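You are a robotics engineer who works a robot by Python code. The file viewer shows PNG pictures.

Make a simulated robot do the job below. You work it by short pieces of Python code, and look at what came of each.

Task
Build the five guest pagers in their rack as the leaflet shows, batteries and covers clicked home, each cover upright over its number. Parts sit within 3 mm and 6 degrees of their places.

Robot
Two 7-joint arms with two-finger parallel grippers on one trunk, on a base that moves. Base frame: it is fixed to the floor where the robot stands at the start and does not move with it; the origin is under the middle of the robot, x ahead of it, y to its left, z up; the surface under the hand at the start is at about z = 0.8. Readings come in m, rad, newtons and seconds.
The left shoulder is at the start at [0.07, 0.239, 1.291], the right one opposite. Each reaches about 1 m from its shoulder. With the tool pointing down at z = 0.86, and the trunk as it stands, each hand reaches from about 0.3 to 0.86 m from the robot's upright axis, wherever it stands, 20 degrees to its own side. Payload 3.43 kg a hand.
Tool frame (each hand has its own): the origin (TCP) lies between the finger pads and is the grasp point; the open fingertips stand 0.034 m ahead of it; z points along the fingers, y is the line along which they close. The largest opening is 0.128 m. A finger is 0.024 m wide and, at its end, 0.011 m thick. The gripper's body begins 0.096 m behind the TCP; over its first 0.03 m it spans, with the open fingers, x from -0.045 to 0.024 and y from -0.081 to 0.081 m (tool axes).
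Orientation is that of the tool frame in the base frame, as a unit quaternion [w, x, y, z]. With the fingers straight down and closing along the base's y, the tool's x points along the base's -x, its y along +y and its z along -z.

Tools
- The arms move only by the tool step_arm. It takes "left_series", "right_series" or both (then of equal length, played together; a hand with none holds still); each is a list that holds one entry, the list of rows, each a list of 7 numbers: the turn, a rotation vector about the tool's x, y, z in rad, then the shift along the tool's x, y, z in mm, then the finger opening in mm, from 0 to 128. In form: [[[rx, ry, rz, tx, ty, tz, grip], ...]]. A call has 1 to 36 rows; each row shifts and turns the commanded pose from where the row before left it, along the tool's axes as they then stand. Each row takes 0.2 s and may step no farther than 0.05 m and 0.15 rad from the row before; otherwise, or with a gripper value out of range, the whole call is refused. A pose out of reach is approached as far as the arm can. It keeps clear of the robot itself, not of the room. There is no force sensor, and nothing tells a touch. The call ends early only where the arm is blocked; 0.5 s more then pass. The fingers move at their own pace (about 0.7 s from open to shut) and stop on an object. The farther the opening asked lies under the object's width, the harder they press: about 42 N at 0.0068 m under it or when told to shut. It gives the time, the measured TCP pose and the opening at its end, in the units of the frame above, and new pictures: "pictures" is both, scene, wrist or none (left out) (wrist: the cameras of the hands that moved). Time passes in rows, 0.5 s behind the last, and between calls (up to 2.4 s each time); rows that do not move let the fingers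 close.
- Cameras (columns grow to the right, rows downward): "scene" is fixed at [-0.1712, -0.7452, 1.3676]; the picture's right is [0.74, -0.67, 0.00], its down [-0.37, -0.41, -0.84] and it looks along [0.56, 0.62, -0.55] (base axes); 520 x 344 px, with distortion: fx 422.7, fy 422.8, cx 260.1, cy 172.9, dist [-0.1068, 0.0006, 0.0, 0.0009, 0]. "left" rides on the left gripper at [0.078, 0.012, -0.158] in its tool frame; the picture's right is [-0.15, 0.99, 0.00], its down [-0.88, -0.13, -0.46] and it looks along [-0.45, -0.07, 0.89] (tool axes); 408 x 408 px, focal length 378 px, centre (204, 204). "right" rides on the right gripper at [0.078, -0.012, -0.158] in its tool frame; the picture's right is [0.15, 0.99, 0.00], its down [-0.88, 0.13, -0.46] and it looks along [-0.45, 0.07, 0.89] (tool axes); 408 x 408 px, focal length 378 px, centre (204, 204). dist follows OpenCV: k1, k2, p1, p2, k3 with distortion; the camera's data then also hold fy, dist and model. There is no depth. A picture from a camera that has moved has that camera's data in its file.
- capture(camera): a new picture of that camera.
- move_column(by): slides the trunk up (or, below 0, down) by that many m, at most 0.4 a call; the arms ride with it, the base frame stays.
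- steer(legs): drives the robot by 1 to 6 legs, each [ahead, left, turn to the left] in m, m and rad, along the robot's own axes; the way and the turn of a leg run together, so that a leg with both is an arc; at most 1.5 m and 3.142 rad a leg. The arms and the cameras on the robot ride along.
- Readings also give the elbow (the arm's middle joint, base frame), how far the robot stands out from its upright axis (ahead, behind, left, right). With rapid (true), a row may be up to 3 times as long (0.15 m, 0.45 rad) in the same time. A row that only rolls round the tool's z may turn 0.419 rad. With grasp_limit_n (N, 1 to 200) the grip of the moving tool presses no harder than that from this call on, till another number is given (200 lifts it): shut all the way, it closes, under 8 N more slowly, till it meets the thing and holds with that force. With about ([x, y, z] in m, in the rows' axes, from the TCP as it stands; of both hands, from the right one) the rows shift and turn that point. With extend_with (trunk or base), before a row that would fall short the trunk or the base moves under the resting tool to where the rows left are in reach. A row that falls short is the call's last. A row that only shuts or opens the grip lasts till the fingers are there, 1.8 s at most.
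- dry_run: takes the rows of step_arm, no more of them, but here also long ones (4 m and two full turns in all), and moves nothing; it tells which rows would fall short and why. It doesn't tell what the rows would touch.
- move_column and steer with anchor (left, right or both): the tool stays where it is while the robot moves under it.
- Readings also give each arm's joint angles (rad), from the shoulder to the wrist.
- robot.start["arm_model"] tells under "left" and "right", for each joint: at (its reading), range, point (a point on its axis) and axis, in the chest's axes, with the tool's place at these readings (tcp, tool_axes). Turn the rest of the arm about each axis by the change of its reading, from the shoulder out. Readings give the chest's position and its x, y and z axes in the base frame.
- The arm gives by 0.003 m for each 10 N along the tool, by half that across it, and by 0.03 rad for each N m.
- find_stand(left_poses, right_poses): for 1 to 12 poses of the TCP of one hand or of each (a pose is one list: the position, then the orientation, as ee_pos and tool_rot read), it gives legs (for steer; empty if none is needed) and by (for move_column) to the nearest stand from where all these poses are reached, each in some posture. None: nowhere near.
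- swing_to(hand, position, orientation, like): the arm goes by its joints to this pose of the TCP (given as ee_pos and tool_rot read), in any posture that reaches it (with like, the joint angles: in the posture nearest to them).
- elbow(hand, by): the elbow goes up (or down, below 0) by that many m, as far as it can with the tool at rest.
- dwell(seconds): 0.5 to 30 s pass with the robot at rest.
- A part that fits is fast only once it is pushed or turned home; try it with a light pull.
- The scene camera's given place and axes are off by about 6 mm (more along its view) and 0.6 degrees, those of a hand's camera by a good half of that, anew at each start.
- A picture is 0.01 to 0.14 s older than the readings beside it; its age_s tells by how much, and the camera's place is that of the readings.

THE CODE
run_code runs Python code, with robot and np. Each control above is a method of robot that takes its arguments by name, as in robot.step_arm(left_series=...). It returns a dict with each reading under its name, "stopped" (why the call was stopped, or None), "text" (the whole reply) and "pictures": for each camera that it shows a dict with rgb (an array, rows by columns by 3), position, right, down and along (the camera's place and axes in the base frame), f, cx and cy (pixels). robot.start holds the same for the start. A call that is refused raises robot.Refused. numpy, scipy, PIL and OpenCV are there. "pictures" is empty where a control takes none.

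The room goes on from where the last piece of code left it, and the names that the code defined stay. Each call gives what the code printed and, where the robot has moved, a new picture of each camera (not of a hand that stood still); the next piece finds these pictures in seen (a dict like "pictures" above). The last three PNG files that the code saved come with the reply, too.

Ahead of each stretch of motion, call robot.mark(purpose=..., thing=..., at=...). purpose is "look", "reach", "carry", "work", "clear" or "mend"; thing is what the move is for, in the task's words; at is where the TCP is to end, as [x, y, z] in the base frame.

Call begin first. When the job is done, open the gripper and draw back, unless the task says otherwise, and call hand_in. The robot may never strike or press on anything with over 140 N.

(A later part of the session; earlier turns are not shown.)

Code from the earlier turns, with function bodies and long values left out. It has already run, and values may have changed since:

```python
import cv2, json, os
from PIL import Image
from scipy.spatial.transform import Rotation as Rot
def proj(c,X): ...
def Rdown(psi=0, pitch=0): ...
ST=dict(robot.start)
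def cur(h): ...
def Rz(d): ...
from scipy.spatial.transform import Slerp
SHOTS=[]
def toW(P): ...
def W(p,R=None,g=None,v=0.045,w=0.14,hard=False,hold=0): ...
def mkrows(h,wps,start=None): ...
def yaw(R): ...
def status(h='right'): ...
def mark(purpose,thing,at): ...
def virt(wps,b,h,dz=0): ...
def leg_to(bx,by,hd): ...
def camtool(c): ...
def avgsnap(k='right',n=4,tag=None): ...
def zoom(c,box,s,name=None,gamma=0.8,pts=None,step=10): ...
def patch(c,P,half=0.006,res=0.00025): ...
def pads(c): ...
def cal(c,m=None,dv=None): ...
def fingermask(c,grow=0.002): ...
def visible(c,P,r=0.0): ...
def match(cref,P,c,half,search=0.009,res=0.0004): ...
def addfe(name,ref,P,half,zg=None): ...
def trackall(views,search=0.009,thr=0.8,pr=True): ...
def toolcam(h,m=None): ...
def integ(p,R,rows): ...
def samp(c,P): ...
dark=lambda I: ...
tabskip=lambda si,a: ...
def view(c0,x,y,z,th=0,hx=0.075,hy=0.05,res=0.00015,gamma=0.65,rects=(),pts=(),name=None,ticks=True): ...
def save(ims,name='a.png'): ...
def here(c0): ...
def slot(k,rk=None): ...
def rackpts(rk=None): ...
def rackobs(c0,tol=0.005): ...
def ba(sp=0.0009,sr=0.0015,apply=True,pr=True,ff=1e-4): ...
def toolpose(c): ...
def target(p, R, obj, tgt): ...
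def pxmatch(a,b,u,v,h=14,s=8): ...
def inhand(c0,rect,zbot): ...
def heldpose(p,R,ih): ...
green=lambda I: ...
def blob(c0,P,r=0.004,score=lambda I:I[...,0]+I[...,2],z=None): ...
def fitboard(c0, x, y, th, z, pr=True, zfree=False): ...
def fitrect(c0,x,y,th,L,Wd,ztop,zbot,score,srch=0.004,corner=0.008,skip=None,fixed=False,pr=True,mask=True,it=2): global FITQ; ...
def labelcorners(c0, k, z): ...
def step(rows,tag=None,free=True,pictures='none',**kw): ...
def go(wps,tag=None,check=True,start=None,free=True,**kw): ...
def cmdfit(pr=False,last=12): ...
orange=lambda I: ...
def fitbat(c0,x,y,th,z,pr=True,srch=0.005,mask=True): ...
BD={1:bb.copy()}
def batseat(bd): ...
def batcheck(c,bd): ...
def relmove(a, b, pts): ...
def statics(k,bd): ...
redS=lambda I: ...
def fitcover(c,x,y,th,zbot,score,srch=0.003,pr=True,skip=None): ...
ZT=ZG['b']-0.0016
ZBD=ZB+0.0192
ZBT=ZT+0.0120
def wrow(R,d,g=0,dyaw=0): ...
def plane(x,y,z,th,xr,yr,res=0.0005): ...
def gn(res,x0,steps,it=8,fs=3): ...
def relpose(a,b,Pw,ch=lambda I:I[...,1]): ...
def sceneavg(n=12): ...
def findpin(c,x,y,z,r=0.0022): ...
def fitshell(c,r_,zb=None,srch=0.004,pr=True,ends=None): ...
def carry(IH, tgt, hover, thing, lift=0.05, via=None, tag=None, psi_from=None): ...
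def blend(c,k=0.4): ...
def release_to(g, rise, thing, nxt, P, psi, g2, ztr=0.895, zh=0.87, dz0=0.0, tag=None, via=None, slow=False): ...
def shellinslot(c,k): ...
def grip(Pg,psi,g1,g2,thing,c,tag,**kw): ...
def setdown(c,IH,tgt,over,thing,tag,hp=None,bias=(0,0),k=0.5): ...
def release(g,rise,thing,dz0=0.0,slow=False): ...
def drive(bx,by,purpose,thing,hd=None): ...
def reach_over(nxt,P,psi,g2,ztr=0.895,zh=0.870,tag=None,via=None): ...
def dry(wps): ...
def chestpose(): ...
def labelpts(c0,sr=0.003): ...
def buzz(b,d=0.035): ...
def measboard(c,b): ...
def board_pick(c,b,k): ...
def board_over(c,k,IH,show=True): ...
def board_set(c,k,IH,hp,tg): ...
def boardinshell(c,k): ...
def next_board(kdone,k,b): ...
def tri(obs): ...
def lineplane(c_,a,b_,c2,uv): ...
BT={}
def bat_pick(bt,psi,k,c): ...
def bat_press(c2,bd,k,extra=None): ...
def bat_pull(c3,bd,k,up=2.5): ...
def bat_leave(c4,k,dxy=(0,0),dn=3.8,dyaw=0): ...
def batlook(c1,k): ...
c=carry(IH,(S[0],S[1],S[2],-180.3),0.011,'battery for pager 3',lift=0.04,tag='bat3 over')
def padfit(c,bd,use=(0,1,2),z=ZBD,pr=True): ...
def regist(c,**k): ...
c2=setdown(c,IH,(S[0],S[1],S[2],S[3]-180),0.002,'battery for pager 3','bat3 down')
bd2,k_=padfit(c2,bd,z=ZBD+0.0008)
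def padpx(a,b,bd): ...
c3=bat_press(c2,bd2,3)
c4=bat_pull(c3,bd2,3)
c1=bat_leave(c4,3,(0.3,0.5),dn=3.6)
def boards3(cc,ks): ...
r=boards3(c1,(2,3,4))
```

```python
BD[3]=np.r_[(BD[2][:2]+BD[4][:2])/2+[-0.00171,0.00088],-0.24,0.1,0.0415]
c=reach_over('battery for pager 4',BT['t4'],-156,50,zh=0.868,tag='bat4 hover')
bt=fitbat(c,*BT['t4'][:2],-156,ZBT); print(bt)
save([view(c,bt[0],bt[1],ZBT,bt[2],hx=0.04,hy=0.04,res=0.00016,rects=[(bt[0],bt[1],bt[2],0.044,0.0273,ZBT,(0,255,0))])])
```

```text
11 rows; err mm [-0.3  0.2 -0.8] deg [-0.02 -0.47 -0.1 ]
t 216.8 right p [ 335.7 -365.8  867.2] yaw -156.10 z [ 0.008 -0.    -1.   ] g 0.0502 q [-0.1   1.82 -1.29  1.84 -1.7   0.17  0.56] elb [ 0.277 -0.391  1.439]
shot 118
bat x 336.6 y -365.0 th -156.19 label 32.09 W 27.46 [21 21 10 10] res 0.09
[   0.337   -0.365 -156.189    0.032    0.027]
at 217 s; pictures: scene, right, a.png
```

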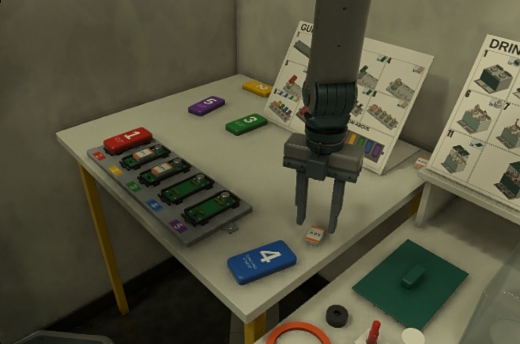

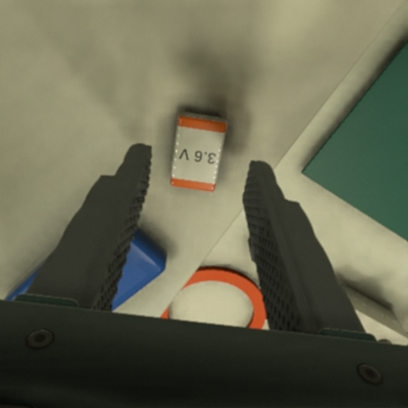

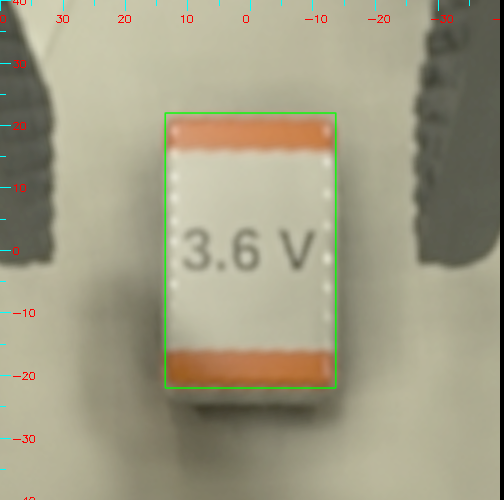

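```python
c,IH=bat_pick(bt,bt[2],4,c)
assert 0.024<ST['right_grip_width']<0.029
cg=c
S=batseat(BD[4])
c=carry(IH,(S[0],S[1],S[2],-0.3),0.011,'battery for pager 4',lift=0.04,tag='bat4 over')
print(pxmatch(cg,c,200,190,12,5))
bd,k_=padfit(c,BD[4],z=ZBD+0.0006); bdf,sp=fitboard(c,*BD[4][:3],ZBD); S=batseat(bd)
hp=heldpose(*here(c),IH); print(np.array(hp)*1000,np.array(S)*1000)
b=fitbat(c,hp[0],hp[1],hp[3],hp[2])
save([view(c,bd[0],bd[1],ZBD,0,hx=0.075,hy=0.04,res=0.00016,rects=[(bd[0],bd[1],bd[2],0.1,0.0415,ZBD,(255,0,255)),(S[0],S[1],S[3],0.044,0.0273,ZBD,(0,255,255))])])
```

```text
6 rows; err mm [ 0.9 -0.3  1.6] deg [ 0.11  0.02 -0.05]
t 219.2 right p [ 337.5 -365.3  841.2] yaw -156.23 z [-0.     0.002 -1.   ] g 0.0268 q [-0.12  1.74 -1.26  1.76 -1.7   0.19  0.55] elb [ 0.275 -0.395  1.41 ]
shot 119 [ 336.96  -365.627  840.96 ]
bat x 336.6 y -365.7 th -155.80 label 32.29 W 27.27 [21 21 10  9] res 0.10
{'o': array([-0.  , -0.  ,  0.03]), 'dth': np.float64(0.4330594155046015)} 0.0268
22 rows; err mm [-1.3 -1.2 -0.3] deg [-0.   -0.    0.27]
t 224.0 right p [227.3 -83.9 872.5] yaw -0.46 z [ 0.  0. -1.] g 0.0268 q [-0.    1.36 -0.83  2.34 -2.35  1.18 -1.34] elb [ 0.271 -0.382  1.258]
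shot 120 feats 0 label pts 44 [3, 4] dv [-0.5  0.   0.8  0.6  0.5 -1.6] rms 0.28 tool [227.1 -83.4 873.4]
[ 0.08 -0.23  0.56]
pads n 4 x 234.88 y -83.67 th -0.24 scale 1.0026 res [ 0.    0.03 -0.01 -0.05  0.44  0.1  -0.33 -0.07]
board x 234.9 y -83.8 th -0.56 W 44.24 padspace 32.50 paddy -0.11
[ 227.441  -83.393  843.721 -197.034] [ 229.134  -83.647  832.112 -240.393]
bat x 227.5 y -82.8 th 0.00 label 32.26 W 28.42 [21 21  5 10] res 0.09
at 224 s; pictures: scene, right, a.png
```

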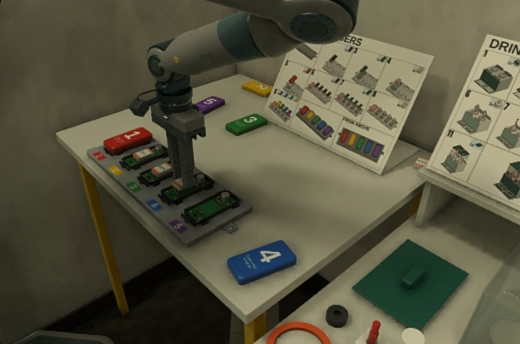

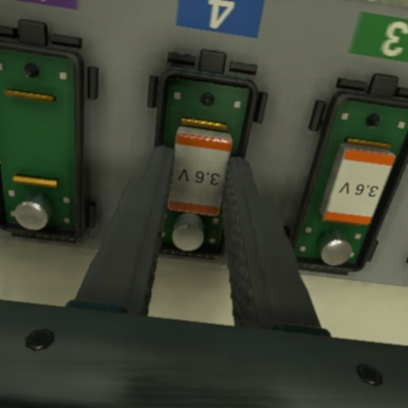

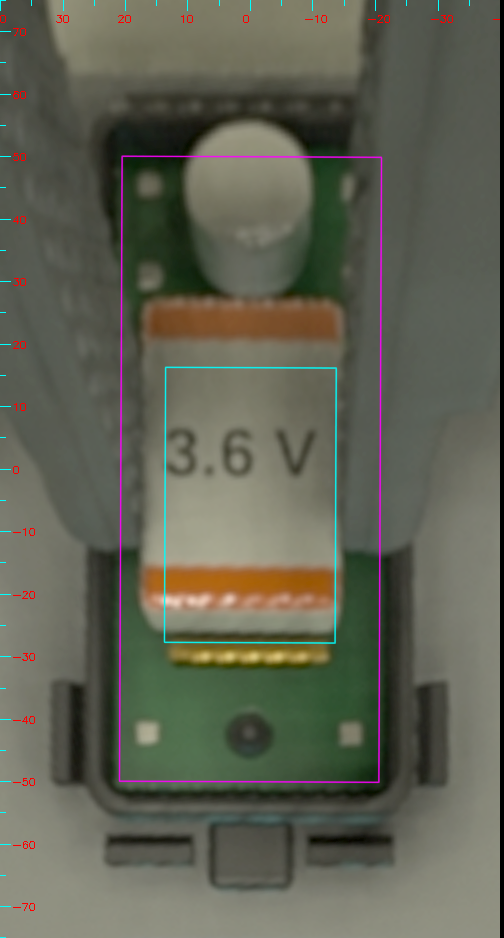

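```python
c2=setdown(c,IH,(S[0]-0.0002,S[1],S[2],S[3]),0.002,'battery for pager 4','bat4 down')
bd2,k_=padfit(c2,bd,z=ZBD+0.0006); hp=heldpose(*here(c2),IH); print(np.array(hp[:3])*1000,np.array(batseat(bd2)[:3])*1000,pxmatch(c,c2,200,185,10,5))
save([view(c2,bd2[0],bd2[1],ZBD+0.004,0,hx=0.065,hy=0.04,res=0.00016)])
```

```text
seen off [-1.49  0.25 13.61] move [  0.84  -0.5  -13.28] -0.04
5 rows; err mm [-0.  -0.4  1.7] deg [-0.11  0.    0.1 ]
t 225.4 right p [228.6 -84.  861.5] yaw -0.57 z [-0.    -0.002 -1.   ] g 0.0268 q [-0.01  1.35 -0.84  2.31 -2.37  1.17 -1.35] elb [ 0.267 -0.383  1.25 ]
shot 121 feats 0 label pts 42 [3, 4] dv [-0.6 -0.1  0.7  0.5  0.5 -1. ] rms 0.28 tool [228.4 -83.7 863. ]
now off [-0.16 -0.16  1.19] -0.06 cmd z below reading 2.1
pads n 4 x 235.07 y -83.77 th -0.41 scale 1.0035 res [ 0.12  0.03 -0.08 -0.06 -0.07 -0.02  0.04  0.05]
[228.77  -83.806 833.304] [229.32  -83.727 832.112] [-0.02 -0.    0.99]
at 225 s; pictures: scene, right, a.png
```

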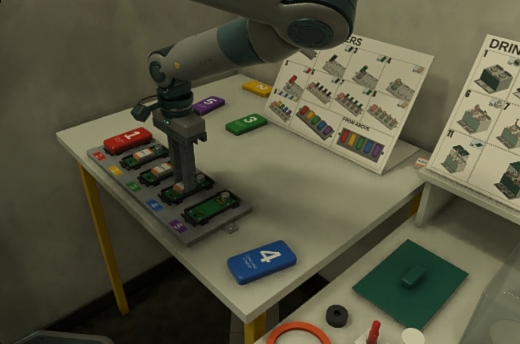

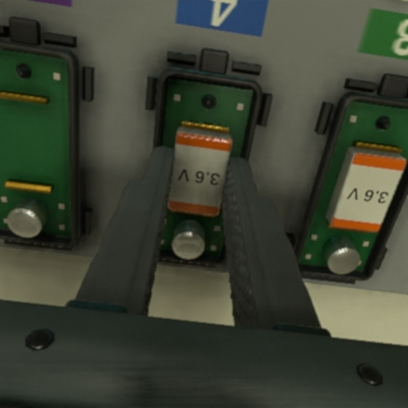

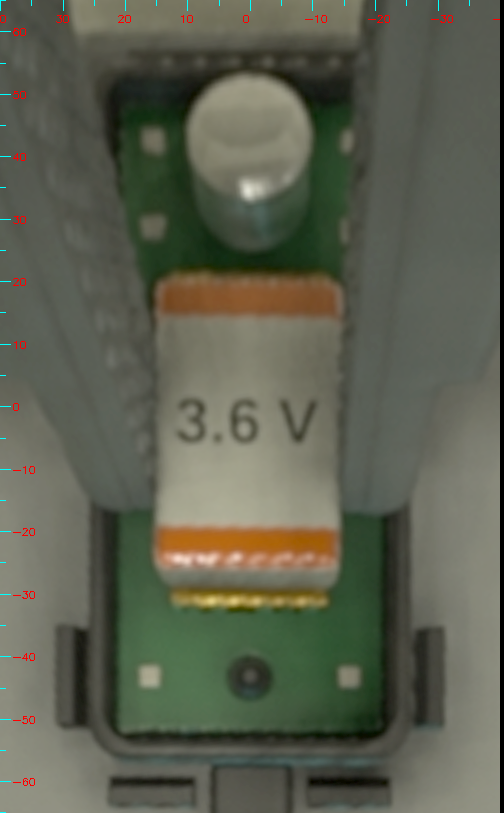

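```python
c3=bat_press(c2,bd2,4,extra=7.6); print(padpx(c2,c3,bd2),pxmatch(c2,c3,200,185,10,5))
c4=bat_pull(c3,bd2,4,up=2.8); print('label px',pxmatch(c3,c4,222,20,10,8))
for cc in (c2,c3,c4):
    r=boards3(cc,(3,4,5)); print(r.round(2).tolist(),(r[1]-(r[0]+r[2])/2).round(2))
save([c3['rgb'][20:280,130:290].repeat(3,0).repeat(3,1),c4['rgb'][20:280,130:290].repeat(3,0).repeat(3,1)])
```

```text
shot 122 feats 0 label pts 37 [3, 4] dv [-1.8 -0.  -0.2  0.   0.2 -1. ] rms 0.18 tool [228.5 -83.5 861.3]
pressed: reading [230.2 -83.9 860.7] rel (array([ 0.07,  0.11, -1.66]), array([ 3.5, -4.4,  3. ]), 21, 0.93)
[array([0.26, 0.97, 0.97]), array([-0.05,  0.09,  0.97])] [-0.01  0.98  0.99]
shot 123 feats 0 label pts 40 [3, 4] dv [-1.  -0.6  0.7  0.4  0.6 -1.2] rms 0.28 tool [228.6 -83.5 864.8]
pulled: reading [229.1 -82.9 863.6] pads px [array([-0.05,  0.06,  1.  ]), array([-0.14, -0.18,  0.99])]
rack/tab px [ 0.15 -0.94  0.95]
label px [-0.09 -0.73  0.99]
pads n 5 x 232.95 y 7.70 th -0.40 scale 1.0009 res [ 0.03  0.03  0.01 -0.08  0.13 -0.03 -0.04  1.23 -0.13 -0.15]
pads n 4 x 234.78 y -83.79 th -0.41 scale 1.0001 res [ 0.12  0.04 -0.07 -0.07 -0.07 -0.02  0.03  0.04]
pads n 5 x 232.78 y -175.65 th -0.02 scale 1.0000 res [ 0.03 -0.01  0.04  0.01  0.14  0.07 -0.06  0.19 -0.14 -1.49]
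[[232.95, 7.7, 821.6, -0.4], [234.78, -83.79, 821.39, -0.41], [232.78, -175.65, 821.14, -0.02]] [ 1.91  0.18  0.02 -0.2 ]
pads n 4 x 232.88 y 7.84 th -0.35 scale 1.0006 res [ 0.02  0.04  0.05 -0.17 -0.03 -0.12 -0.05  1.16]
pads n 4 x 234.86 y -83.45 th -0.25 scale 1.0000 res [-0.02  0.01  0.03  0.01 -0.06 -0.03  0.05  0.01]
pads n 4 x 233.01 y -175.62 th 0.14 scale 0.9999 res [ 0.06 -0.03  0.09  0.08 -0.12  0.22 -0.04 -1.39]
[[232.88, 7.84, 821.23, -0.35], [234.86, -83.45, 820.99, -0.25], [233.01, -175.62, 820.88, 0.14]] [ 1.92  0.44 -0.07 -0.14]
pads n 4 x 232.92 y 7.92 th -0.43 scale 1.0008 res [ 0.02  0.07 -0.04 -0.2   0.03 -0.14 -0.02  1.2 ]
pads n 4 x 234.94 y -83.45 th -0.39 scale 0.9999 res [-0.06 -0.01  0.05  0.03 -0.01 -0.01  0.02 -0.01]
pads n 5 x 232.97 y -175.65 th 0.07 scale 0.9999 res [ 0.06 -0.01 -0.11  0.15  0.2   0.02 -0.    0.07 -0.12 -1.48]
[[232.92, 7.92, 821.33, -0.43], [234.94, -83.45, 824.55, -0.39], [232.97, -175.65, 821.04, 0.07]] [ 2.    0.42  3.37 -0.21]
at 227 s; pictures: scene, a.png
```

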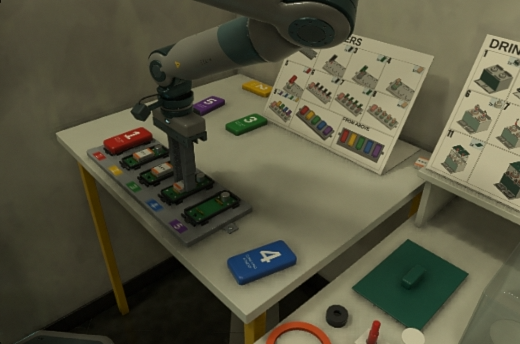

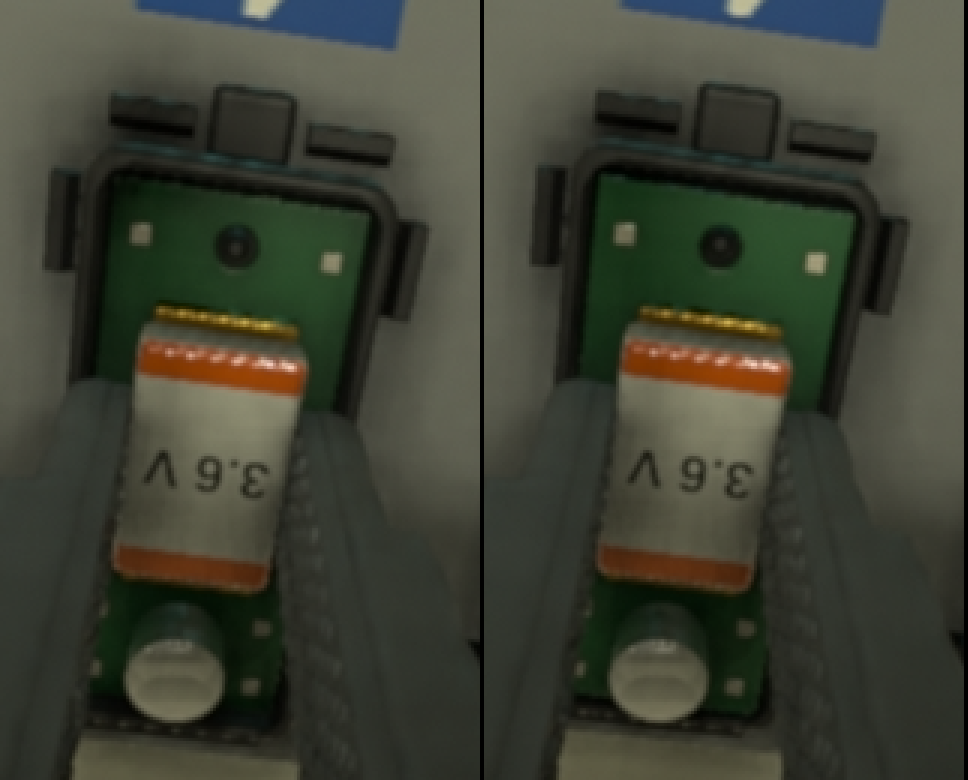

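```python
c1=bat_leave(c4,4,(-1.2,-0.2),dn=4.6)
r=boards3(c1,(3,4,5)); print(r.round(2).tolist(),(r[1]-(r[0]+r[2])/2).round(2)); print([ (slot(k)[:2]*1000).round(1) for k in (3,4,5)])
save([view(c1,*slot(4)[:2],ZBD,0,hx=0.07,hy=0.04,res=0.00016)])
```

```text
5 rows; err mm [-1.1 -1.  -1. ] deg [0.09 0.14 0.23]
t 228.9 right p [226.9 -84.7 883. ] yaw -0.46 z [-0.002  0.002 -1.   ] g 0.0443 q [-0.    1.39 -0.83  2.36 -2.34  1.18 -1.32] elb [ 0.273 -0.382  1.27 ]
shot 124 feats 0 label pts 49 [3, 4, 5] dv [-0.2 -0.3  0.7  0.8  0.4 -2.1] rms 0.42 tool [227.2 -84.8 884.1]
pads n 4 x 232.84 y 7.71 th -0.64 scale 0.9994 res [ 0.12  0.   -0.13 -0.01  0.03 -0.55 -0.03  1.17]
pads n 6 x 234.76 y -83.31 th -0.30 scale 1.0001 res [ 0.01  0.    0.02 -0.05  0.02 -0.    0.01  0.02  0.08  0.11 -0.17 -0.07]
pads n 5 x 232.88 y -175.50 th 0.07 scale 0.9993 res [-0.02  0.06  0.08 -0.03 -0.14  0.07  0.08  0.12 -0.01 -1.47]
[[232.84, 7.71, 820.48, -0.64], [234.76, -83.31, 820.55, -0.3], [232.88, -175.5, 820.34, 0.07]] [ 1.9   0.58  0.13 -0.02]
[array([232.9,   6.3]), array([232.7, -83.7]), array([ 232.5, -173.7])]
at 229 s; pictures: scene, right, a.png
```

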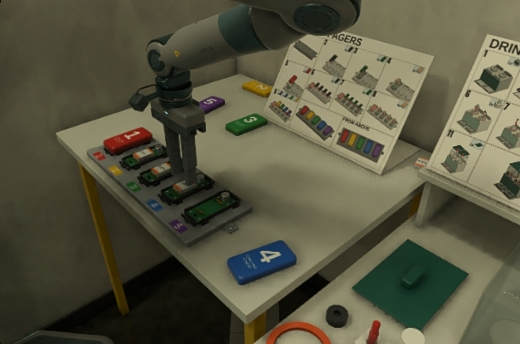

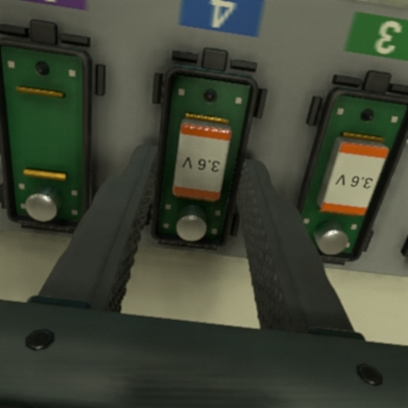

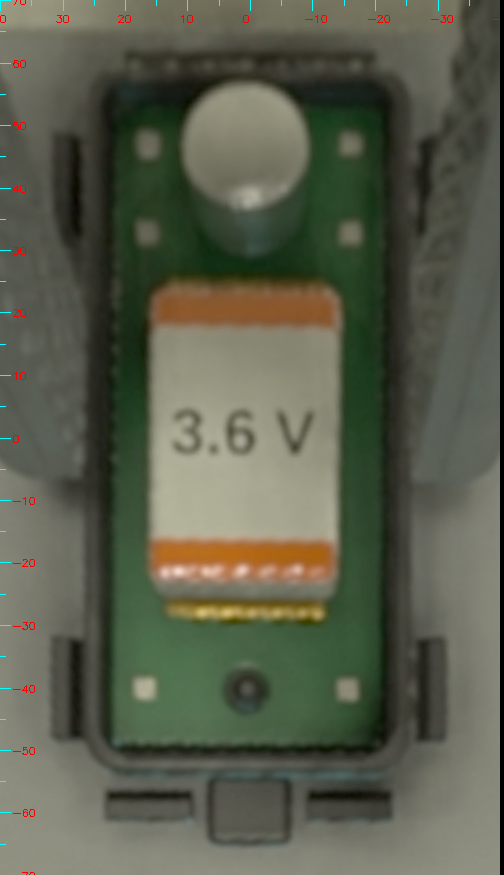

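```python
BD[4]=np.r_[r[1][:2]/1000,r[1][3],0.1,0.0415]
def overlay(c,lines,box,s,img=None,gamma=0.75):
    t=cal(c); I=(c['rgb'] if img is None else img); I=np.clip(I,0,255).astype(np.uint8)
    o=cv2.resize(I[box[1]:box[3],box[0]:box[2]],None,fx=s,fy=s,interpolation=cv2.INTER_CUBIC); o=(255*(o/255.)**gamma).astype(np.uint8).copy()
    for L,col in lines:
        L=np.array(L,float); P=np.concatenate([L[i]+(L[i+1]-L[i])*np.linspace(0,1,12)[:,None] for i in range(len(L)-1)])
        ok=(P-t['position'])@t['along']>0.02
        if ok.sum()<2: continue
        uv=(proj(t,P[ok])-box[:2]+0.5)*s-0.5
        cv2.polylines(o,[np.clip(uv*16,-1e6,1e6).round().astype(np.int32)],False,col,1,cv2.LINE_AA,4)
    return o
def rectl(x,y,th,L,Wd,z): return [np.array([x,y,z])+Rz(th)@[a*L/2,b*Wd/2,0] for a,b in((1,1),(1,-1),(-1,-1),(-1,1),(1,1))]
ML=[([(0.808,-0.330,0.801),(0.617,-0.330,0.803),(0.765,-0.330,1.067),(0.765,0,1.067)],(255,0,0)),
    ([(0.592,-0.6,0.876),(0.592,-0.427,0.876),(0.83,-0.427,0.876)],(0,0,255)),([(0.592,-0.6,0.861),(0.592,-0.427,0.861),(0.592,-0.427,0.876)],(0,0,255)),
    ([(0.62,-0.6,0.876),(0.62,-0.432,0.876),(0.775,-0.432,1.141),(0.775,-0.6,1.141)],(255,0,255)),
    ([(0.2,-0.417,ZT),(0.83,-0.417,ZT)],(0,255,255)),(rectl(0.737,-0.373,10,0.044,0.0273,ZBT),(0,255,0))]
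sc_=sceneavg(16)
Image.fromarray(overlay(SHOTS[8],ML,(340,20,520,240),5,img=sc_)).save('a.png')
Image.fromarray(overlay(SHOTS[1],ML,(0,100,204,330),4.5)).save('b.png')
Image.fromarray(overlay(SHOTS[5],ML,(0,130,260,340),4)).save('c.png')
```

```text
at 229 s; pictures: a.png, b.png, c.png
```

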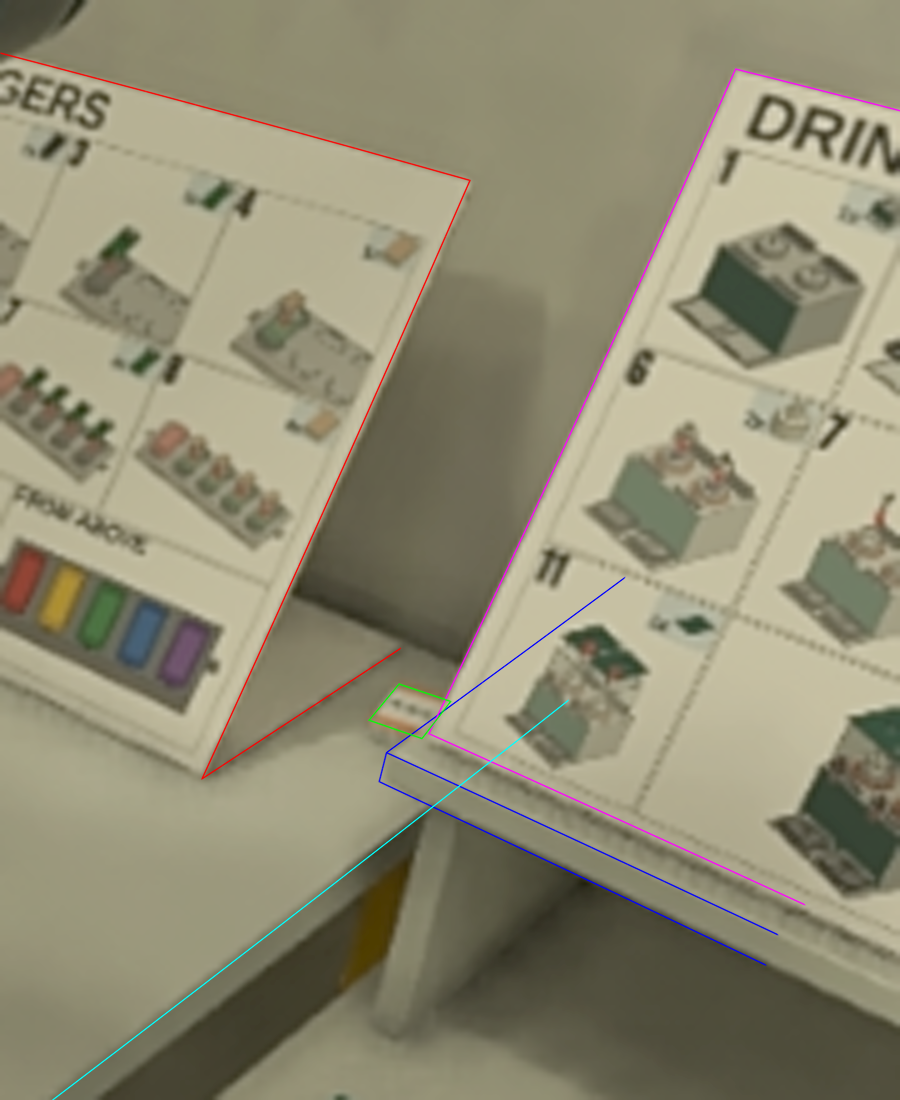

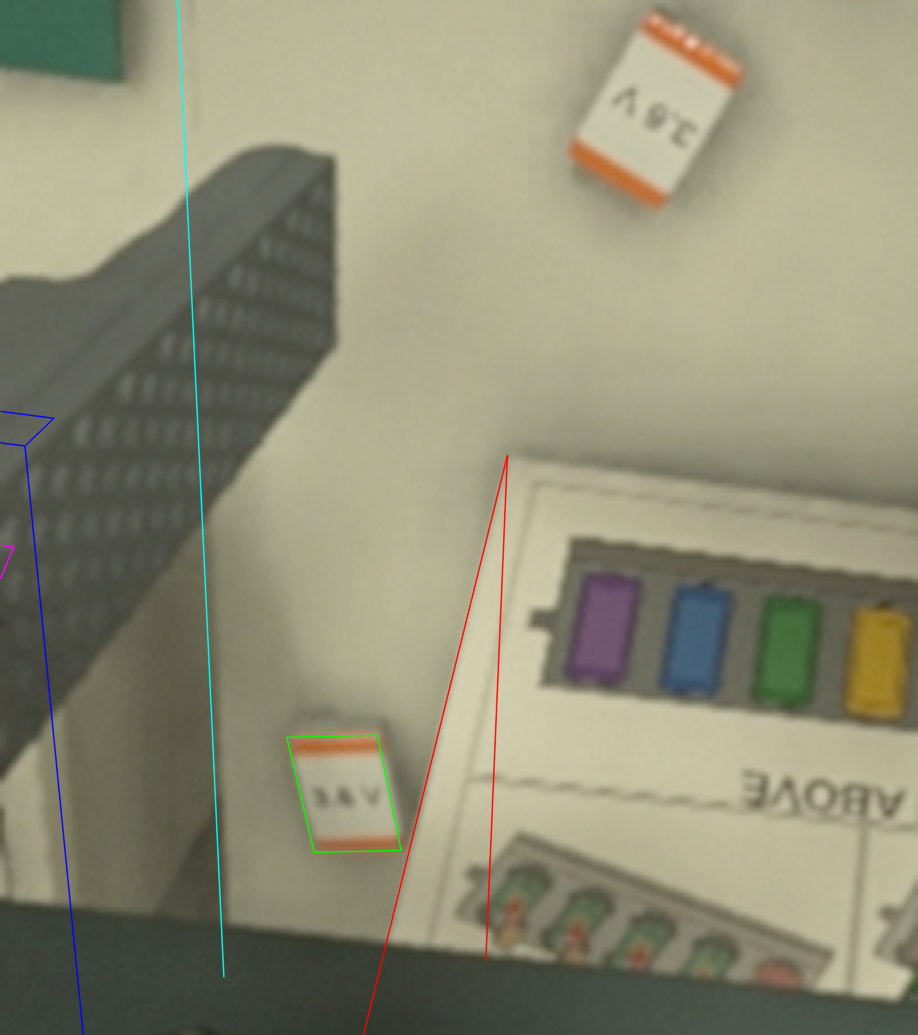

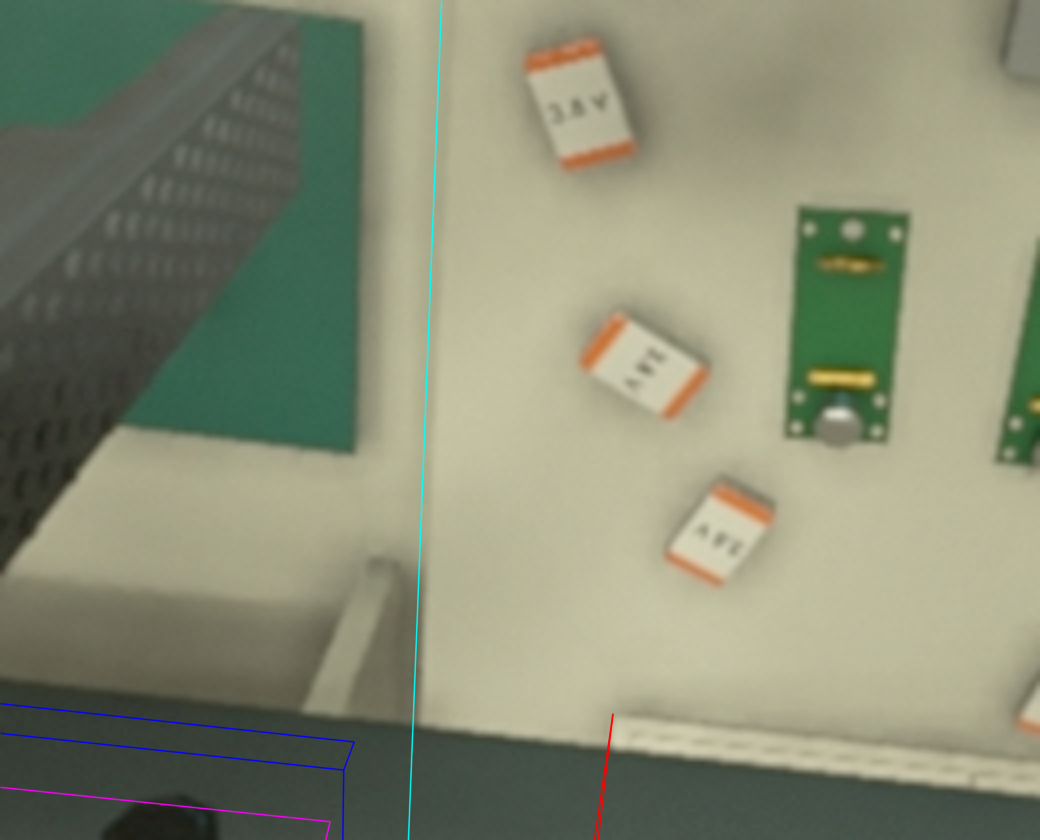

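```python
def boxl(p,R,xr,yr,zr):
    P=lambda i,j,k:p+R@[xr[i],yr[j],zr[k]]
    return [[P(0,0,0),P(1,0,0),P(1,1,0),P(0,1,0),P(0,0,0)],[P(0,0,1),P(1,0,1),P(1,1,1),P(0,1,1),P(0,0,1)]]+[[P(i,j,0),P(i,j,1)] for i in(0,1) for j in(0,1)]
p,R=cur('right'); g=0.0443
L=[(l,(255,0,0)) for l in boxl(p,R,(-0.045,0.024),(-0.065,0.065),(-0.126,-0.096))]
for s_ in(1,-1): L+=[(l,(0,255,255)) for l in boxl(p,R,(-0.012,0.012),(s_*g/2,s_*(g/2+0.011)),(-0.096,0.034))]
L+=[([p+R@[0.078,-0.012,-0.158],p+R@[0.078-0.009,-0.011,-0.140]],(0,255,0))]
a=overlay(SHOTS[8],L,(125,40,235,200),6.5,img=sc_,gamma=0.55); b=overlay(SHOTS[8],[],(125,40,235,200),6.5,img=sc_,gamma=0.55)
Image.fromarray(np.hstack([a,b])).save('a.png')
print([ (i,s['cam']) for i,s in enumerate(SHOTS) if s['cam']=='scene'], robot.start['pictures'].keys())
```

```text
[(0, 'scene'), (3, 'scene'), (8, 'scene'), (70, 'scene'), (73, 'scene'), (97, 'scene'), (100, 'scene')] dict_keys(['scene', 'right', 'left'])
at 229 s; pictures: a.png
```

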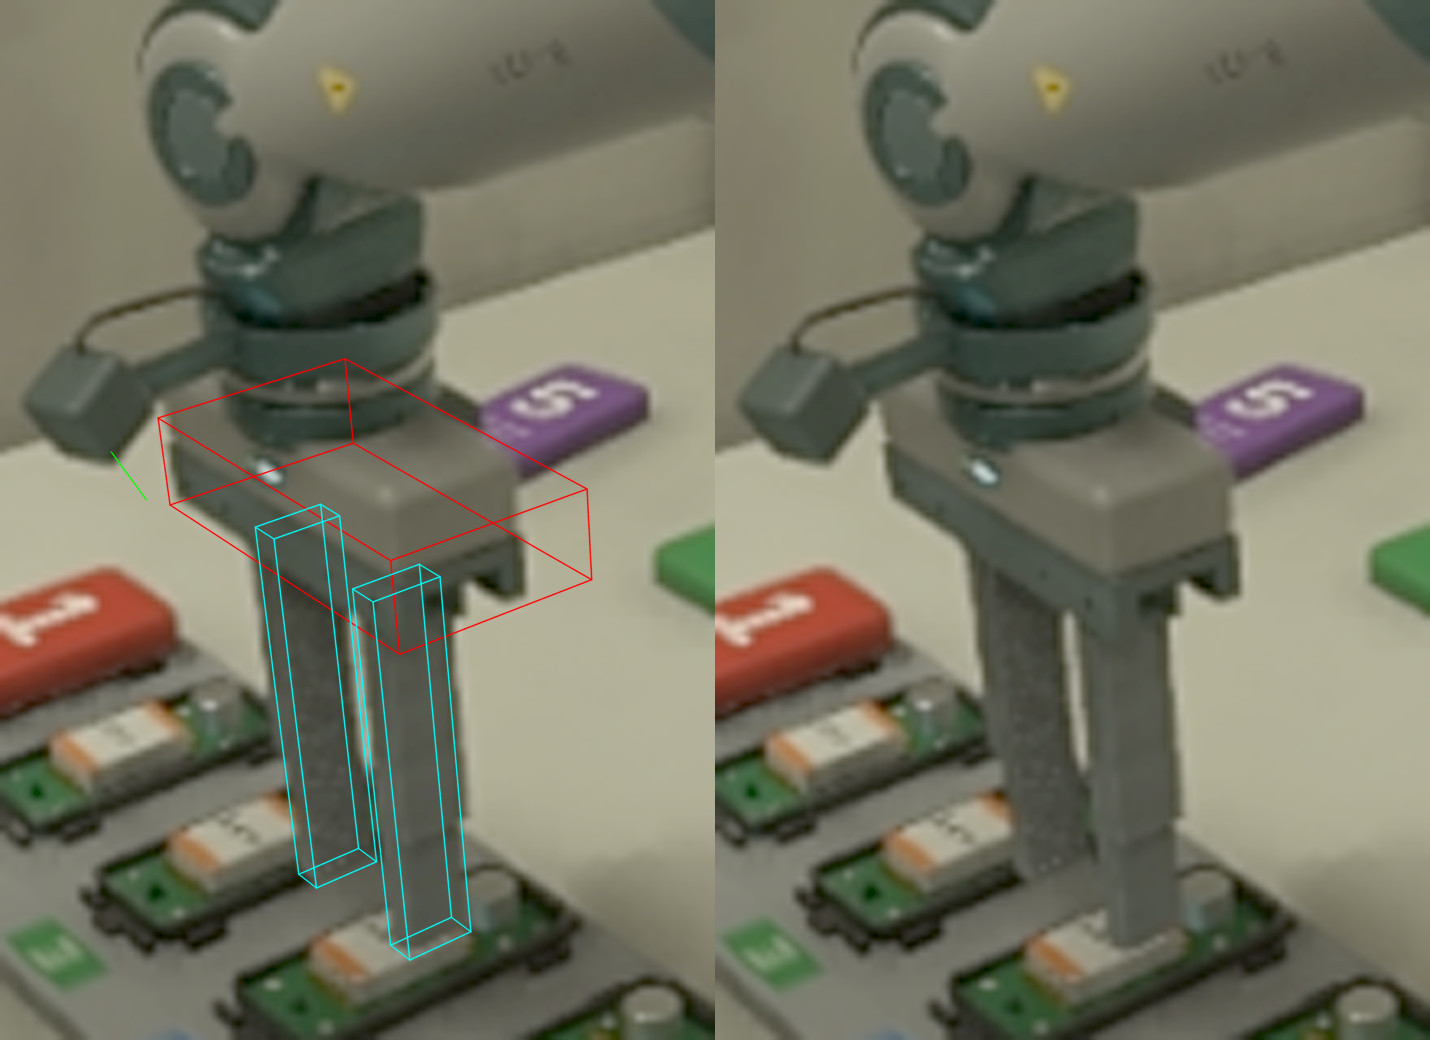

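```python
def gpts(g):
    P=[]
    for z in np.linspace(-0.096,0.034,40):
        th=0.011 if z>0.008 else 0.018
        for s_ in(1,-1):
            for x in(-0.013,0,0.013):
                for y in(g/2,g/2+th): P.append((x,s_*y,z))
    nf=len(P)
    poly=np.array([(0.024,0.066),(-0.024,0.066),(-0.045,0.03),(-0.045,-0.03),(-0.024,-0.066),(0.024,-0.066),(0.024,0.066)])
    for z in np.linspace(-0.136,-0.096,9):
        for i in range(6):
            for s_ in np.linspace(0,1,14): P.append((*(poly[i]+(poly[i+1]-poly[i])*s_),z))
    nb=len(P)
    for z in np.linspace(-0.28,-0.136,20):
        for a in np.linspace(0,6.28,20): P.append((0.045*np.cos(a),0.045*np.sin(a),z))
    for x in(0.06,0.085,0.11):
        for y in(-0.035,0.01):
            for z in(-0.2,-0.175,-0.15): P.append((x,y,z))
    return np.array(P),nf,nb
def obox(a,b,y0,y1,t):
    a=np.array([a[0],0,a[1]]); b=np.array([b[0],0,b[1]]); e=(b-a)/np.linalg.norm(b-a); n=np.array([e[2],0,-e[0]])
    return ((a+b)/2+n*t/2+[0,(y0+y1)/2,0],np.c_[e,[0,1,0],n],np.array([np.linalg.norm(b-a)/2,abs(y1-y0)/2,t/2]))
OBS={'leaf':obox((0.617,0.803),(0.765,1.067),-0.329,0.09,0.005),'foot':obox((0.617,0.803),(0.808,0.803),-0.329,0.09,0.004),
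     'shelf':obox((0.592,0.876),(0.83,0.876),-0.427,-0.9,0.015),'nleaf':obox((0.62,0.876),(0.775,1.141),-0.432,-0.9,0.005),
     'side':obox((0.605,0.861),(0.83,0.861),-0.435,-0.45,0.15)}
def clear(p,R,g,P=None):
    P=gpts(g)[0] if P is None else P; Q=p+P@R.T; out={}
    for k,(C,A,h) in OBS.items():
        d=np.abs((Q-C)@A)-h; dist=np.linalg.norm(np.maximum(d,0),axis=1)+np.minimum(d.max(1),0); out[k]=round(dist.min()*1000,1)
    out['table']=round((Q[:,2].min()-ZT)*1000,1); return out
T5=np.array([0.7365,-0.373,10.])
def t5pose(pitch,psi,roll,dx,T5=T5,zl=0.0035):
    R=Rz(psi)@Rot.from_euler('x',roll,degrees=True).as_matrix()@Rdown(0,pitch)
    low=np.array([T5[0],T5[1],ZT+zl])+Rz(T5[2])@[dx,0,0]
    return low-R@[0.012,0,0.034],R
P38=gpts(0.040)[0]; res_=[]
for pitch in range(36,62,3):
    for psi in(-9,-6,-3,0,3,6,10):
        for roll in(0,-5,-10):
            for dx in(-0.016,-0.010,-0.004):
                p,R=t5pose(pitch,psi,roll,dx); o=clear(p,R,0.04,P38); res_.append((min(v for k,v in o.items() if k!='table'),pitch,psi,roll,dx,o))
for roll in(0,-5,-10):
    for dx in(-0.016,-0.010):
        for r_ in sorted([a for a in res_ if a[3]==roll and a[4]==dx],key=lambda a:-a[0])[:3]: print(r_[:5],{k:float(v) for k,v in r_[5].items()})
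```

```text
(np.float64(1.4), 48, -6, 0, -0.016) {'leaf': 1.4, 'foot': 15.7, 'shelf': 4.9, 'nleaf': 1.4, 'side': 20.4, 'table': 2.8}
(np.float64(-0.6), 36, -9, 0, -0.016) {'leaf': -0.4, 'foot': 15.8, 'shelf': 15.4, 'nleaf': -0.6, 'side': 21.0, 'table': 2.9}
(np.float64(-0.7), 39, -9, 0, -0.016) {'leaf': -0.7, 'foot': 15.8, 'shelf': 15.9, 'nleaf': -0.1, 'side': 21.3, 'table': 2.9}
(np.float64(-0.7), 51, -6, 0, -0.01) {'leaf': -0.2, 'foot': 14.6, 'shelf': -0.7, 'nleaf': -0.2, 'side': 15.5, 'table': 2.7}
(np.float64(-0.8), 48, -6, 0, -0.01) {'leaf': 0.1, 'foot': 14.6, 'shelf': 4.9, 'nleaf': -0.8, 'side': 20.6, 'table': 2.8}
(np.float64(-1.1), 45, -6, 0, -0.01) {'leaf': 0.3, 'foot': 14.7, 'shelf': 10.3, 'nleaf': -1.1, 'side': 22.6, 'table': 2.8}
(np.float64(1.9), 51, 0, -5, -0.016) {'leaf': 1.9, 'foot': 14.5, 'shelf': 4.3, 'nleaf': 1.9, 'side': 19.8, 'table': 0.0}
(np.float64(0.1), 48, 0, -5, -0.016) {'leaf': 1.5, 'foot': 15.4, 'shelf': 9.7, 'nleaf': 0.1, 'side': 22.9, 'table': 0.1}
(np.float64(-0.2), 45, 0, -5, -0.016) {'leaf': 1.1, 'foot': 15.6, 'shelf': 15.1, 'nleaf': -0.2, 'side': 22.9, 'table': 0.1}
(np.float64(-0.2), 51, 0, -5, -0.01) {'leaf': 0.5, 'foot': 14.0, 'shelf': 4.8, 'nleaf': -0.2, 'side': 19.8, 'table': 0.0}
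(np.float64(-0.3), 45, 0, -5, -0.01) {'leaf': -0.2, 'foot': 14.5, 'shelf': 15.3, 'nleaf': -0.3, 'side': 24.0, 'table': 0.1}
(np.float64(-0.3), 48, 0, -5, -0.01) {'leaf': 0.2, 'foot': 14.6, 'shelf': 10.1, 'nleaf': -0.3, 'side': 23.9, 'table': 0.1}
(np.float64(2.2), 54, 6, -10, -0.016) {'leaf': 3.0, 'foot': 12.2, 'shelf': 2.2, 'nleaf': 2.5, 'side': 17.7, 'table': -2.7}
(np.float64(1.1), 51, 6, -10, -0.016) {'leaf': 2.0, 'foot': 12.7, 'shelf': 7.9, 'nleaf': 1.1, 'side': 22.5, 'table': -2.6}
(np.float64(0.2), 48, 6, -10, -0.016) {'leaf': 0.9, 'foot': 13.3, 'shelf': 13.4, 'nleaf': 0.2, 'side': 22.8, 'table': -2.6}
(np.float64(-0.9), 54, 3, -10, -0.01) {'leaf': -0.9, 'foot': 10.5, 'shelf': 3.7, 'nleaf': 2.7, 'side': 19.0, 'table': -2.7}
(np.float64(-1.2), 54, 6, -10, -0.01) {'leaf': 1.9, 'foot': 11.4, 'shelf': 2.2, 'nleaf': -1.2, 'side': 18.0, 'table': -2.7}
(np.float64(-1.4), 45, 3, -10, -0.01) {'leaf': -1.4, 'foot': 12.7, 'shelf': 19.8, 'nleaf': 2.7, 'side': 25.0, 'table': -2.6}
at 229 s; pictures: none, as the robot has not moved
```

```python
P0=gpts(0.0)[0]
def hookR(pitch,psi,roll=-90): return Rz(psi)@Rot.from_euler('y',-pitch,degrees=True).as_matrix()@Rdown(roll)
def hookpose(pitch,psi,roll,edge):
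    R=hookR(pitch,psi,roll); s_=-np.sign(R[2,1])
    return np.array(edge)-R@[0,s_*0.011,0.034],R
res_=[]
for pitch in range(35,66,5):
    for psi in(-10,-7,-4,0,3,6,10):
        for roll in(-90,):
            for dy in(-0.003,0,0.003):
                e=np.array([T5[0],T5[1]+dy,ZT+0.003])+Rz(10)@[0.022+0.0093*np.tan(np.radians(pitch))+0.005,0,0]
                p,R=hookpose(pitch,psi,roll,e); o=clear(p,R,0,P0); res_.append((min(v for k,v in o.items() if k!='table'),pitch,psi,roll,dy,o,p))
for pitch in range(35,66,5):
    for r_ in sorted([a for a in res_ if a[1]==pitch],key=lambda a:-a[0])[:3]: print(r_[:5],{k:float(v) for k,v in r_[5].items()},r_[6].round(3))
print(hookR(50,0).round(2)); print(ST['left_ee_pos'],ST['left_elbow'],ST['stands out'])
for pitch in(45,55):
    p,R=hookpose(pitch,0,-90,(0.776,-0.368,0.8025))
    print(dry([((0.3,-0.15,0.895),-20),((0.52,-0.368,0.87),R),(p+[0,0,0.02],R),(p,R),(p-[0.22,0,0],R)]))
```

```text
(np.float64(10.2), 35, 3, -90, -0.003) {'leaf': 10.2, 'foot': 28.2, 'shelf': 20.2, 'nleaf': 11.0, 'side': 36.3, 'table': 3.0} [ 0.759 -0.371  0.836]
(np.float64(9.0), 35, 6, -90, 0.003) {'leaf': 9.0, 'foot': 22.0, 'shelf': 20.9, 'nleaf': 11.8, 'side': 36.7, 'table': 3.0} [ 0.759 -0.365  0.836]
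(np.float64(8.9), 35, 6, -90, 0) {'leaf': 11.4, 'foot': 25.0, 'shelf': 18.6, 'nleaf': 8.9, 'side': 34.4, 'table': 3.0} [ 0.759 -0.368  0.836]
(np.float64(13.6), 40, 3, -90, 0) {'leaf': 14.1, 'foot': 25.0, 'shelf': 16.5, 'nleaf': 13.6, 'side': 32.2, 'table': 3.0} [ 0.757 -0.368  0.835]
(np.float64(12.9), 40, 3, -90, 0.003) {'leaf': 12.9, 'foot': 22.0, 'shelf': 18.7, 'nleaf': 16.6, 'side': 34.5, 'table': 3.0} [ 0.757 -0.365  0.835]
(np.float64(12.1), 40, 0, -90, -0.003) {'leaf': 12.1, 'foot': 28.0, 'shelf': 18.1, 'nleaf': 17.0, 'side': 34.1, 'table': 3.0} [ 0.757 -0.37   0.835]
(np.float64(13.7), 45, 0, -90, 0) {'leaf': 13.7, 'foot': 24.7, 'shelf': 16.0, 'nleaf': 20.3, 'side': 30.6, 'table': 3.0} [ 0.756 -0.367  0.834]
(np.float64(13.7), 45, 3, -90, 0.003) {'leaf': 13.7, 'foot': 21.7, 'shelf': 13.7, 'nleaf': 16.4, 'side': 28.6, 'table': 3.0} [ 0.756 -0.365  0.834]
(np.float64(13.2), 45, 0, -90, -0.003) {'leaf': 16.7, 'foot': 27.7, 'shelf': 13.2, 'nleaf': 17.3, 'side': 28.3, 'table': 3.0} [ 0.756 -0.37   0.834]
(np.float64(13.4), 50, 0, -90, 0) {'leaf': 13.4, 'foot': 24.4, 'shelf': 15.6, 'nleaf': 20.6, 'side': 25.8, 'table': 3.0} [ 0.755 -0.366  0.833]
(np.float64(12.6), 50, 0, -90, -0.003) {'leaf': 16.4, 'foot': 27.4, 'shelf': 12.6, 'nleaf': 17.6, 'side': 23.1, 'table': 3.0} [ 0.755 -0.369  0.833]
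(np.float64(12.5), 50, 3, -90, 0.003) {'leaf': 13.8, 'foot': 21.4, 'shelf': 12.5, 'nleaf': 16.2, 'side': 23.2, 'table': 3.0} [ 0.755 -0.364  0.833]
(np.float64(13.0), 55, 0, -90, -0.003) {'leaf': 16.0, 'foot': 27.0, 'shelf': 13.0, 'nleaf': 18.0, 'side': 21.0, 'table': 3.0} [ 0.755 -0.369  0.831]
(np.float64(13.0), 55, 0, -90, 0) {'leaf': 13.0, 'foot': 24.0, 'shelf': 16.0, 'nleaf': 21.0, 'side': 24.0, 'table': 3.0} [ 0.755 -0.366  0.831]
(np.float64(11.8), 55, 3, -90, 0.003) {'leaf': 13.8, 'foot': 21.0, 'shelf': 11.8, 'nleaf': 16.2, 'side': 20.9, 'table': 3.0} [ 0.755 -0.364  0.831]
(np.float64(13.5), 60, 0, -90, -0.003) {'leaf': 15.5, 'foot': 22.8, 'shelf': 13.5, 'nleaf': 18.5, 'side': 21.5, 'table': 3.0} [ 0.755 -0.369  0.829]
(np.float64(12.5), 60, 0, -90, 0) {'leaf': 12.5, 'foot': 20.9, 'shelf': 16.5, 'nleaf': 21.5, 'side': 24.5, 'table': 3.0} [ 0.755 -0.366  0.829]
(np.float64(11.3), 60, 3, -90, 0.003) {'leaf': 13.7, 'foot': 20.5, 'shelf': 11.3, 'nleaf': 16.6, 'side': 20.2, 'table': 3.0} [ 0.755 -0.364  0.829]
(np.float64(14.2), 65, 0, -90, -0.003) {'leaf': 14.8, 'foot': 15.5, 'shelf': 14.2, 'nleaf': 19.2, 'side': 22.2, 'table': 3.0} [ 0.757 -0.368  0.827]
(np.float64(11.8), 65, 0, -90, 0) {'leaf': 11.8, 'foot': 12.6, 'shelf': 17.2, 'nleaf': 22.2, 'side': 25.2, 'table': 3.0} [ 0.757 -0.365  0.827]
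(np.float64(11.8), 65, 3, -90, 0.003) {'leaf': 13.6, 'foot': 16.8, 'shelf': 11.8, 'nleaf': 17.5, 'side': 19.7, 'table': 3.0} [ 0.757 -0.363  0.827]
[[-0.    0.64  0.77]
 [ 1.    0.    0.  ]
 [-0.    0.77 -0.64]]
[-0.3836, 0.2763, 0.6595] [-0.613, 0.0861, 1.0542] [0.331, 0.299, 0.358, 0.737]
right hand would fall short: row 4 (row 4: the arm is stretched; short by 0.009 m and 0.0 rad; another posture of the arm reaches the last pose; with extend_with the robot looks for a place from which the rows are in reach)
every row is in reach
at 229 s; pictures: scene
```

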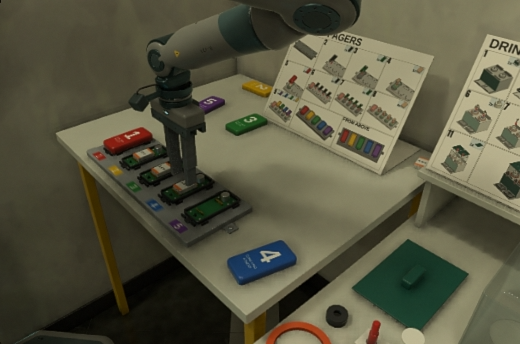

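```python
cc=SHOTS[111]; t=cal(cc); p,R=t['p'],t['R']; res=0.0002
zs=np.arange(0.045,-0.1,-res); ys=np.arange(-0.06,0.06,res)
Pw=p+zs[:,None,None]*R[:,2]+ys[None,:,None]*R[:,1]+0.012*R[:,0]
uv=proj(t,Pw).astype(np.float32); o=cv2.remap(cc['rgb'],uv[...,0],uv[...,1],cv2.INTER_CUBIC); o=(255*(o/255.)**0.6).astype(np.uint8).copy()
for z in range(40,-100,-10): r_=int((0.045-z/1000)/res); cv2.line(o,(0,r_),(12,r_),(0,255,255),1); cv2.putText(o,str(z),(14,r_+4),0,0.4,(255,0,0),1)
for y in range(-50,60,10): r_=int((y/1000+0.06)/res); cv2.line(o,(r_,0),(r_,12),(0,255,255),1); cv2.putText(o,str(y),(r_-8,24),0,0.4,(255,0,0),1)
Image.fromarray(o).save('a.png'); print(cc['grip'])
for pitch in(48,50,52):
    p,R=hookpose(pitch,0,-90,(0.776,-0.368,0.8025))
    print(pitch,dry([((0.3,-0.15,0.895),-20),((0.52,-0.368,0.87),R),(p+[0,0,0.02],R),(p,R),(p-[0.22,0,0],R)])[:200])
```

```text
0.0503
48 every row is in reach
50 every row is in reach
52 every row is in reach
at 229 s; pictures: scene, a.png
```

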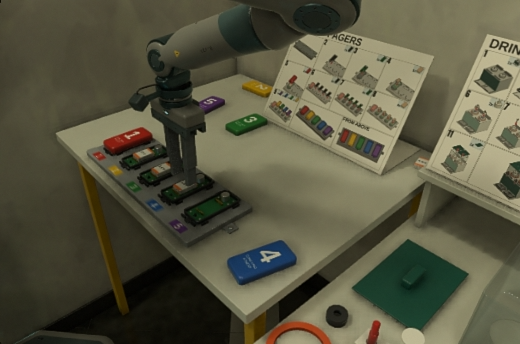

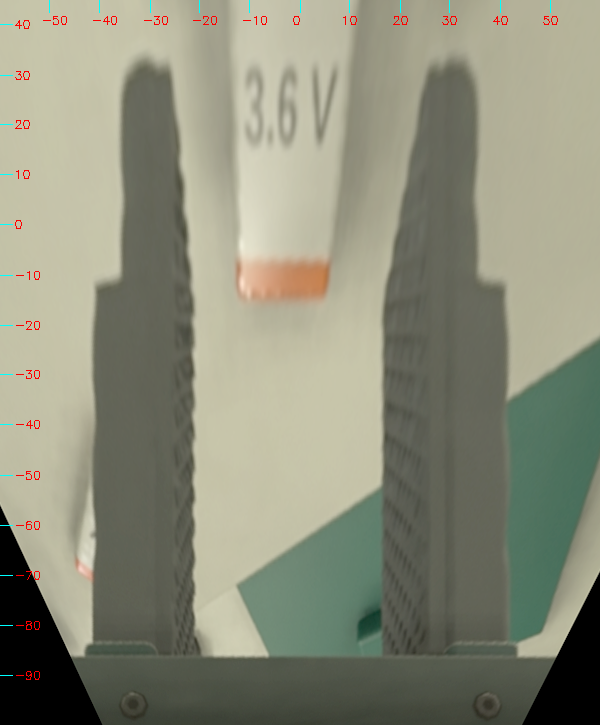

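```python
RH=hookR(50,0); PH,_=hookpose(50,0,-90,(0.776,-0.3675,0.8025)); print(PH)
PE=np.array([0.575,PH[1],0.868])
p,R=cmdfit(); sl=Slerp([0,1],Rot.from_matrix([R,RH]))
wp=[(np.array([0.27,-0.135,0.895]),0.12),(np.array([0.48,-0.35,0.885]),0.85),(PE,1.0)]
pp,ff=p,0; worst=99
for P_,f_ in wp:
    for s_ in np.linspace(0,1,8):
        o=clear(pp+(P_-pp)*s_,sl(ff+(f_-ff)*s_).as_matrix(),0.02); worst=min(worst,min(o.values()))
    pp,ff=P_,f_; print({k:float(v) for k,v in o.items()})
print(worst)
for s_ in np.linspace(0,1,6): print({k:float(v) for k,v in clear(PE+(PH+[0,0,0.017]-PE)*s_,RH,0).items()})
assert worst>15
mark('reach','battery for pager 5',PH)
go([W(wp[0][0],sl(0.12).as_matrix(),30,v=0.048,w=0.147),W(wp[1][0],sl(0.85).as_matrix(),0,v=0.048,w=0.147),W(PE,RH,0,v=0.04,w=0.147,hard=True)],start=(p,R),tag='bat5 mouth')
c=avgsnap(tag='bat5 mouth'); Image.fromarray(overlay(c,ML,(0,0,408,408),2.5)).save('a.png')
```

```text
[ 0.757 -0.367  0.833]
{'leaf': 333.1, 'foot': 333.1, 'shelf': 399.3, 'nleaf': 423.2, 'side': 418.2, 'table': 59.1}
{'leaf': 122.3, 'foot': 123.1, 'shelf': 101.3, 'nleaf': 125.6, 'side': 117.2, 'table': 45.6}
{'leaf': 40.2, 'foot': 47.4, 'shelf': 46.5, 'nleaf': 53.4, 'side': 54.5, 'table': 30.7}
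30.7
{'leaf': 41.7, 'foot': 48.8, 'shelf': 46.5, 'nleaf': 56.9, 'side': 54.5, 'table': 38.4}
{'leaf': 25.5, 'foot': 40.2, 'shelf': 46.5, 'nleaf': 51.5, 'side': 54.5, 'table': 34.8}
{'leaf': 25.5, 'foot': 37.5, 'shelf': 45.8, 'nleaf': 51.5, 'side': 54.5, 'table': 31.1}
{'leaf': 25.5, 'foot': 34.9, 'shelf': 24.0, 'nleaf': 31.4, 'side': 43.4, 'table': 27.5}
{'leaf': 21.8, 'foot': 32.5, 'shelf': 21.4, 'nleaf': 19.5, 'side': 36.8, 'table': 23.8}
{'leaf': 14.5, 'foot': 30.4, 'shelf': 19.1, 'nleaf': 19.5, 'side': 34.6, 'table': 20.2}
14 rows; err mm [ 0.2  0.8 -1.4] deg [ 0.   -0.01 -0.  ]
t 233.7 right p [ 575.2 -366.7  866.6] yaw -90.00 z [ 0.766  0.    -0.643] g 0.0002 q [ 2.51  2.37 -2.56  1.47 -2.62  0.52 -1.  ] elb [ 0.076 -0.431  1.118]
at 234 s; pictures: scene, right, a.png
```

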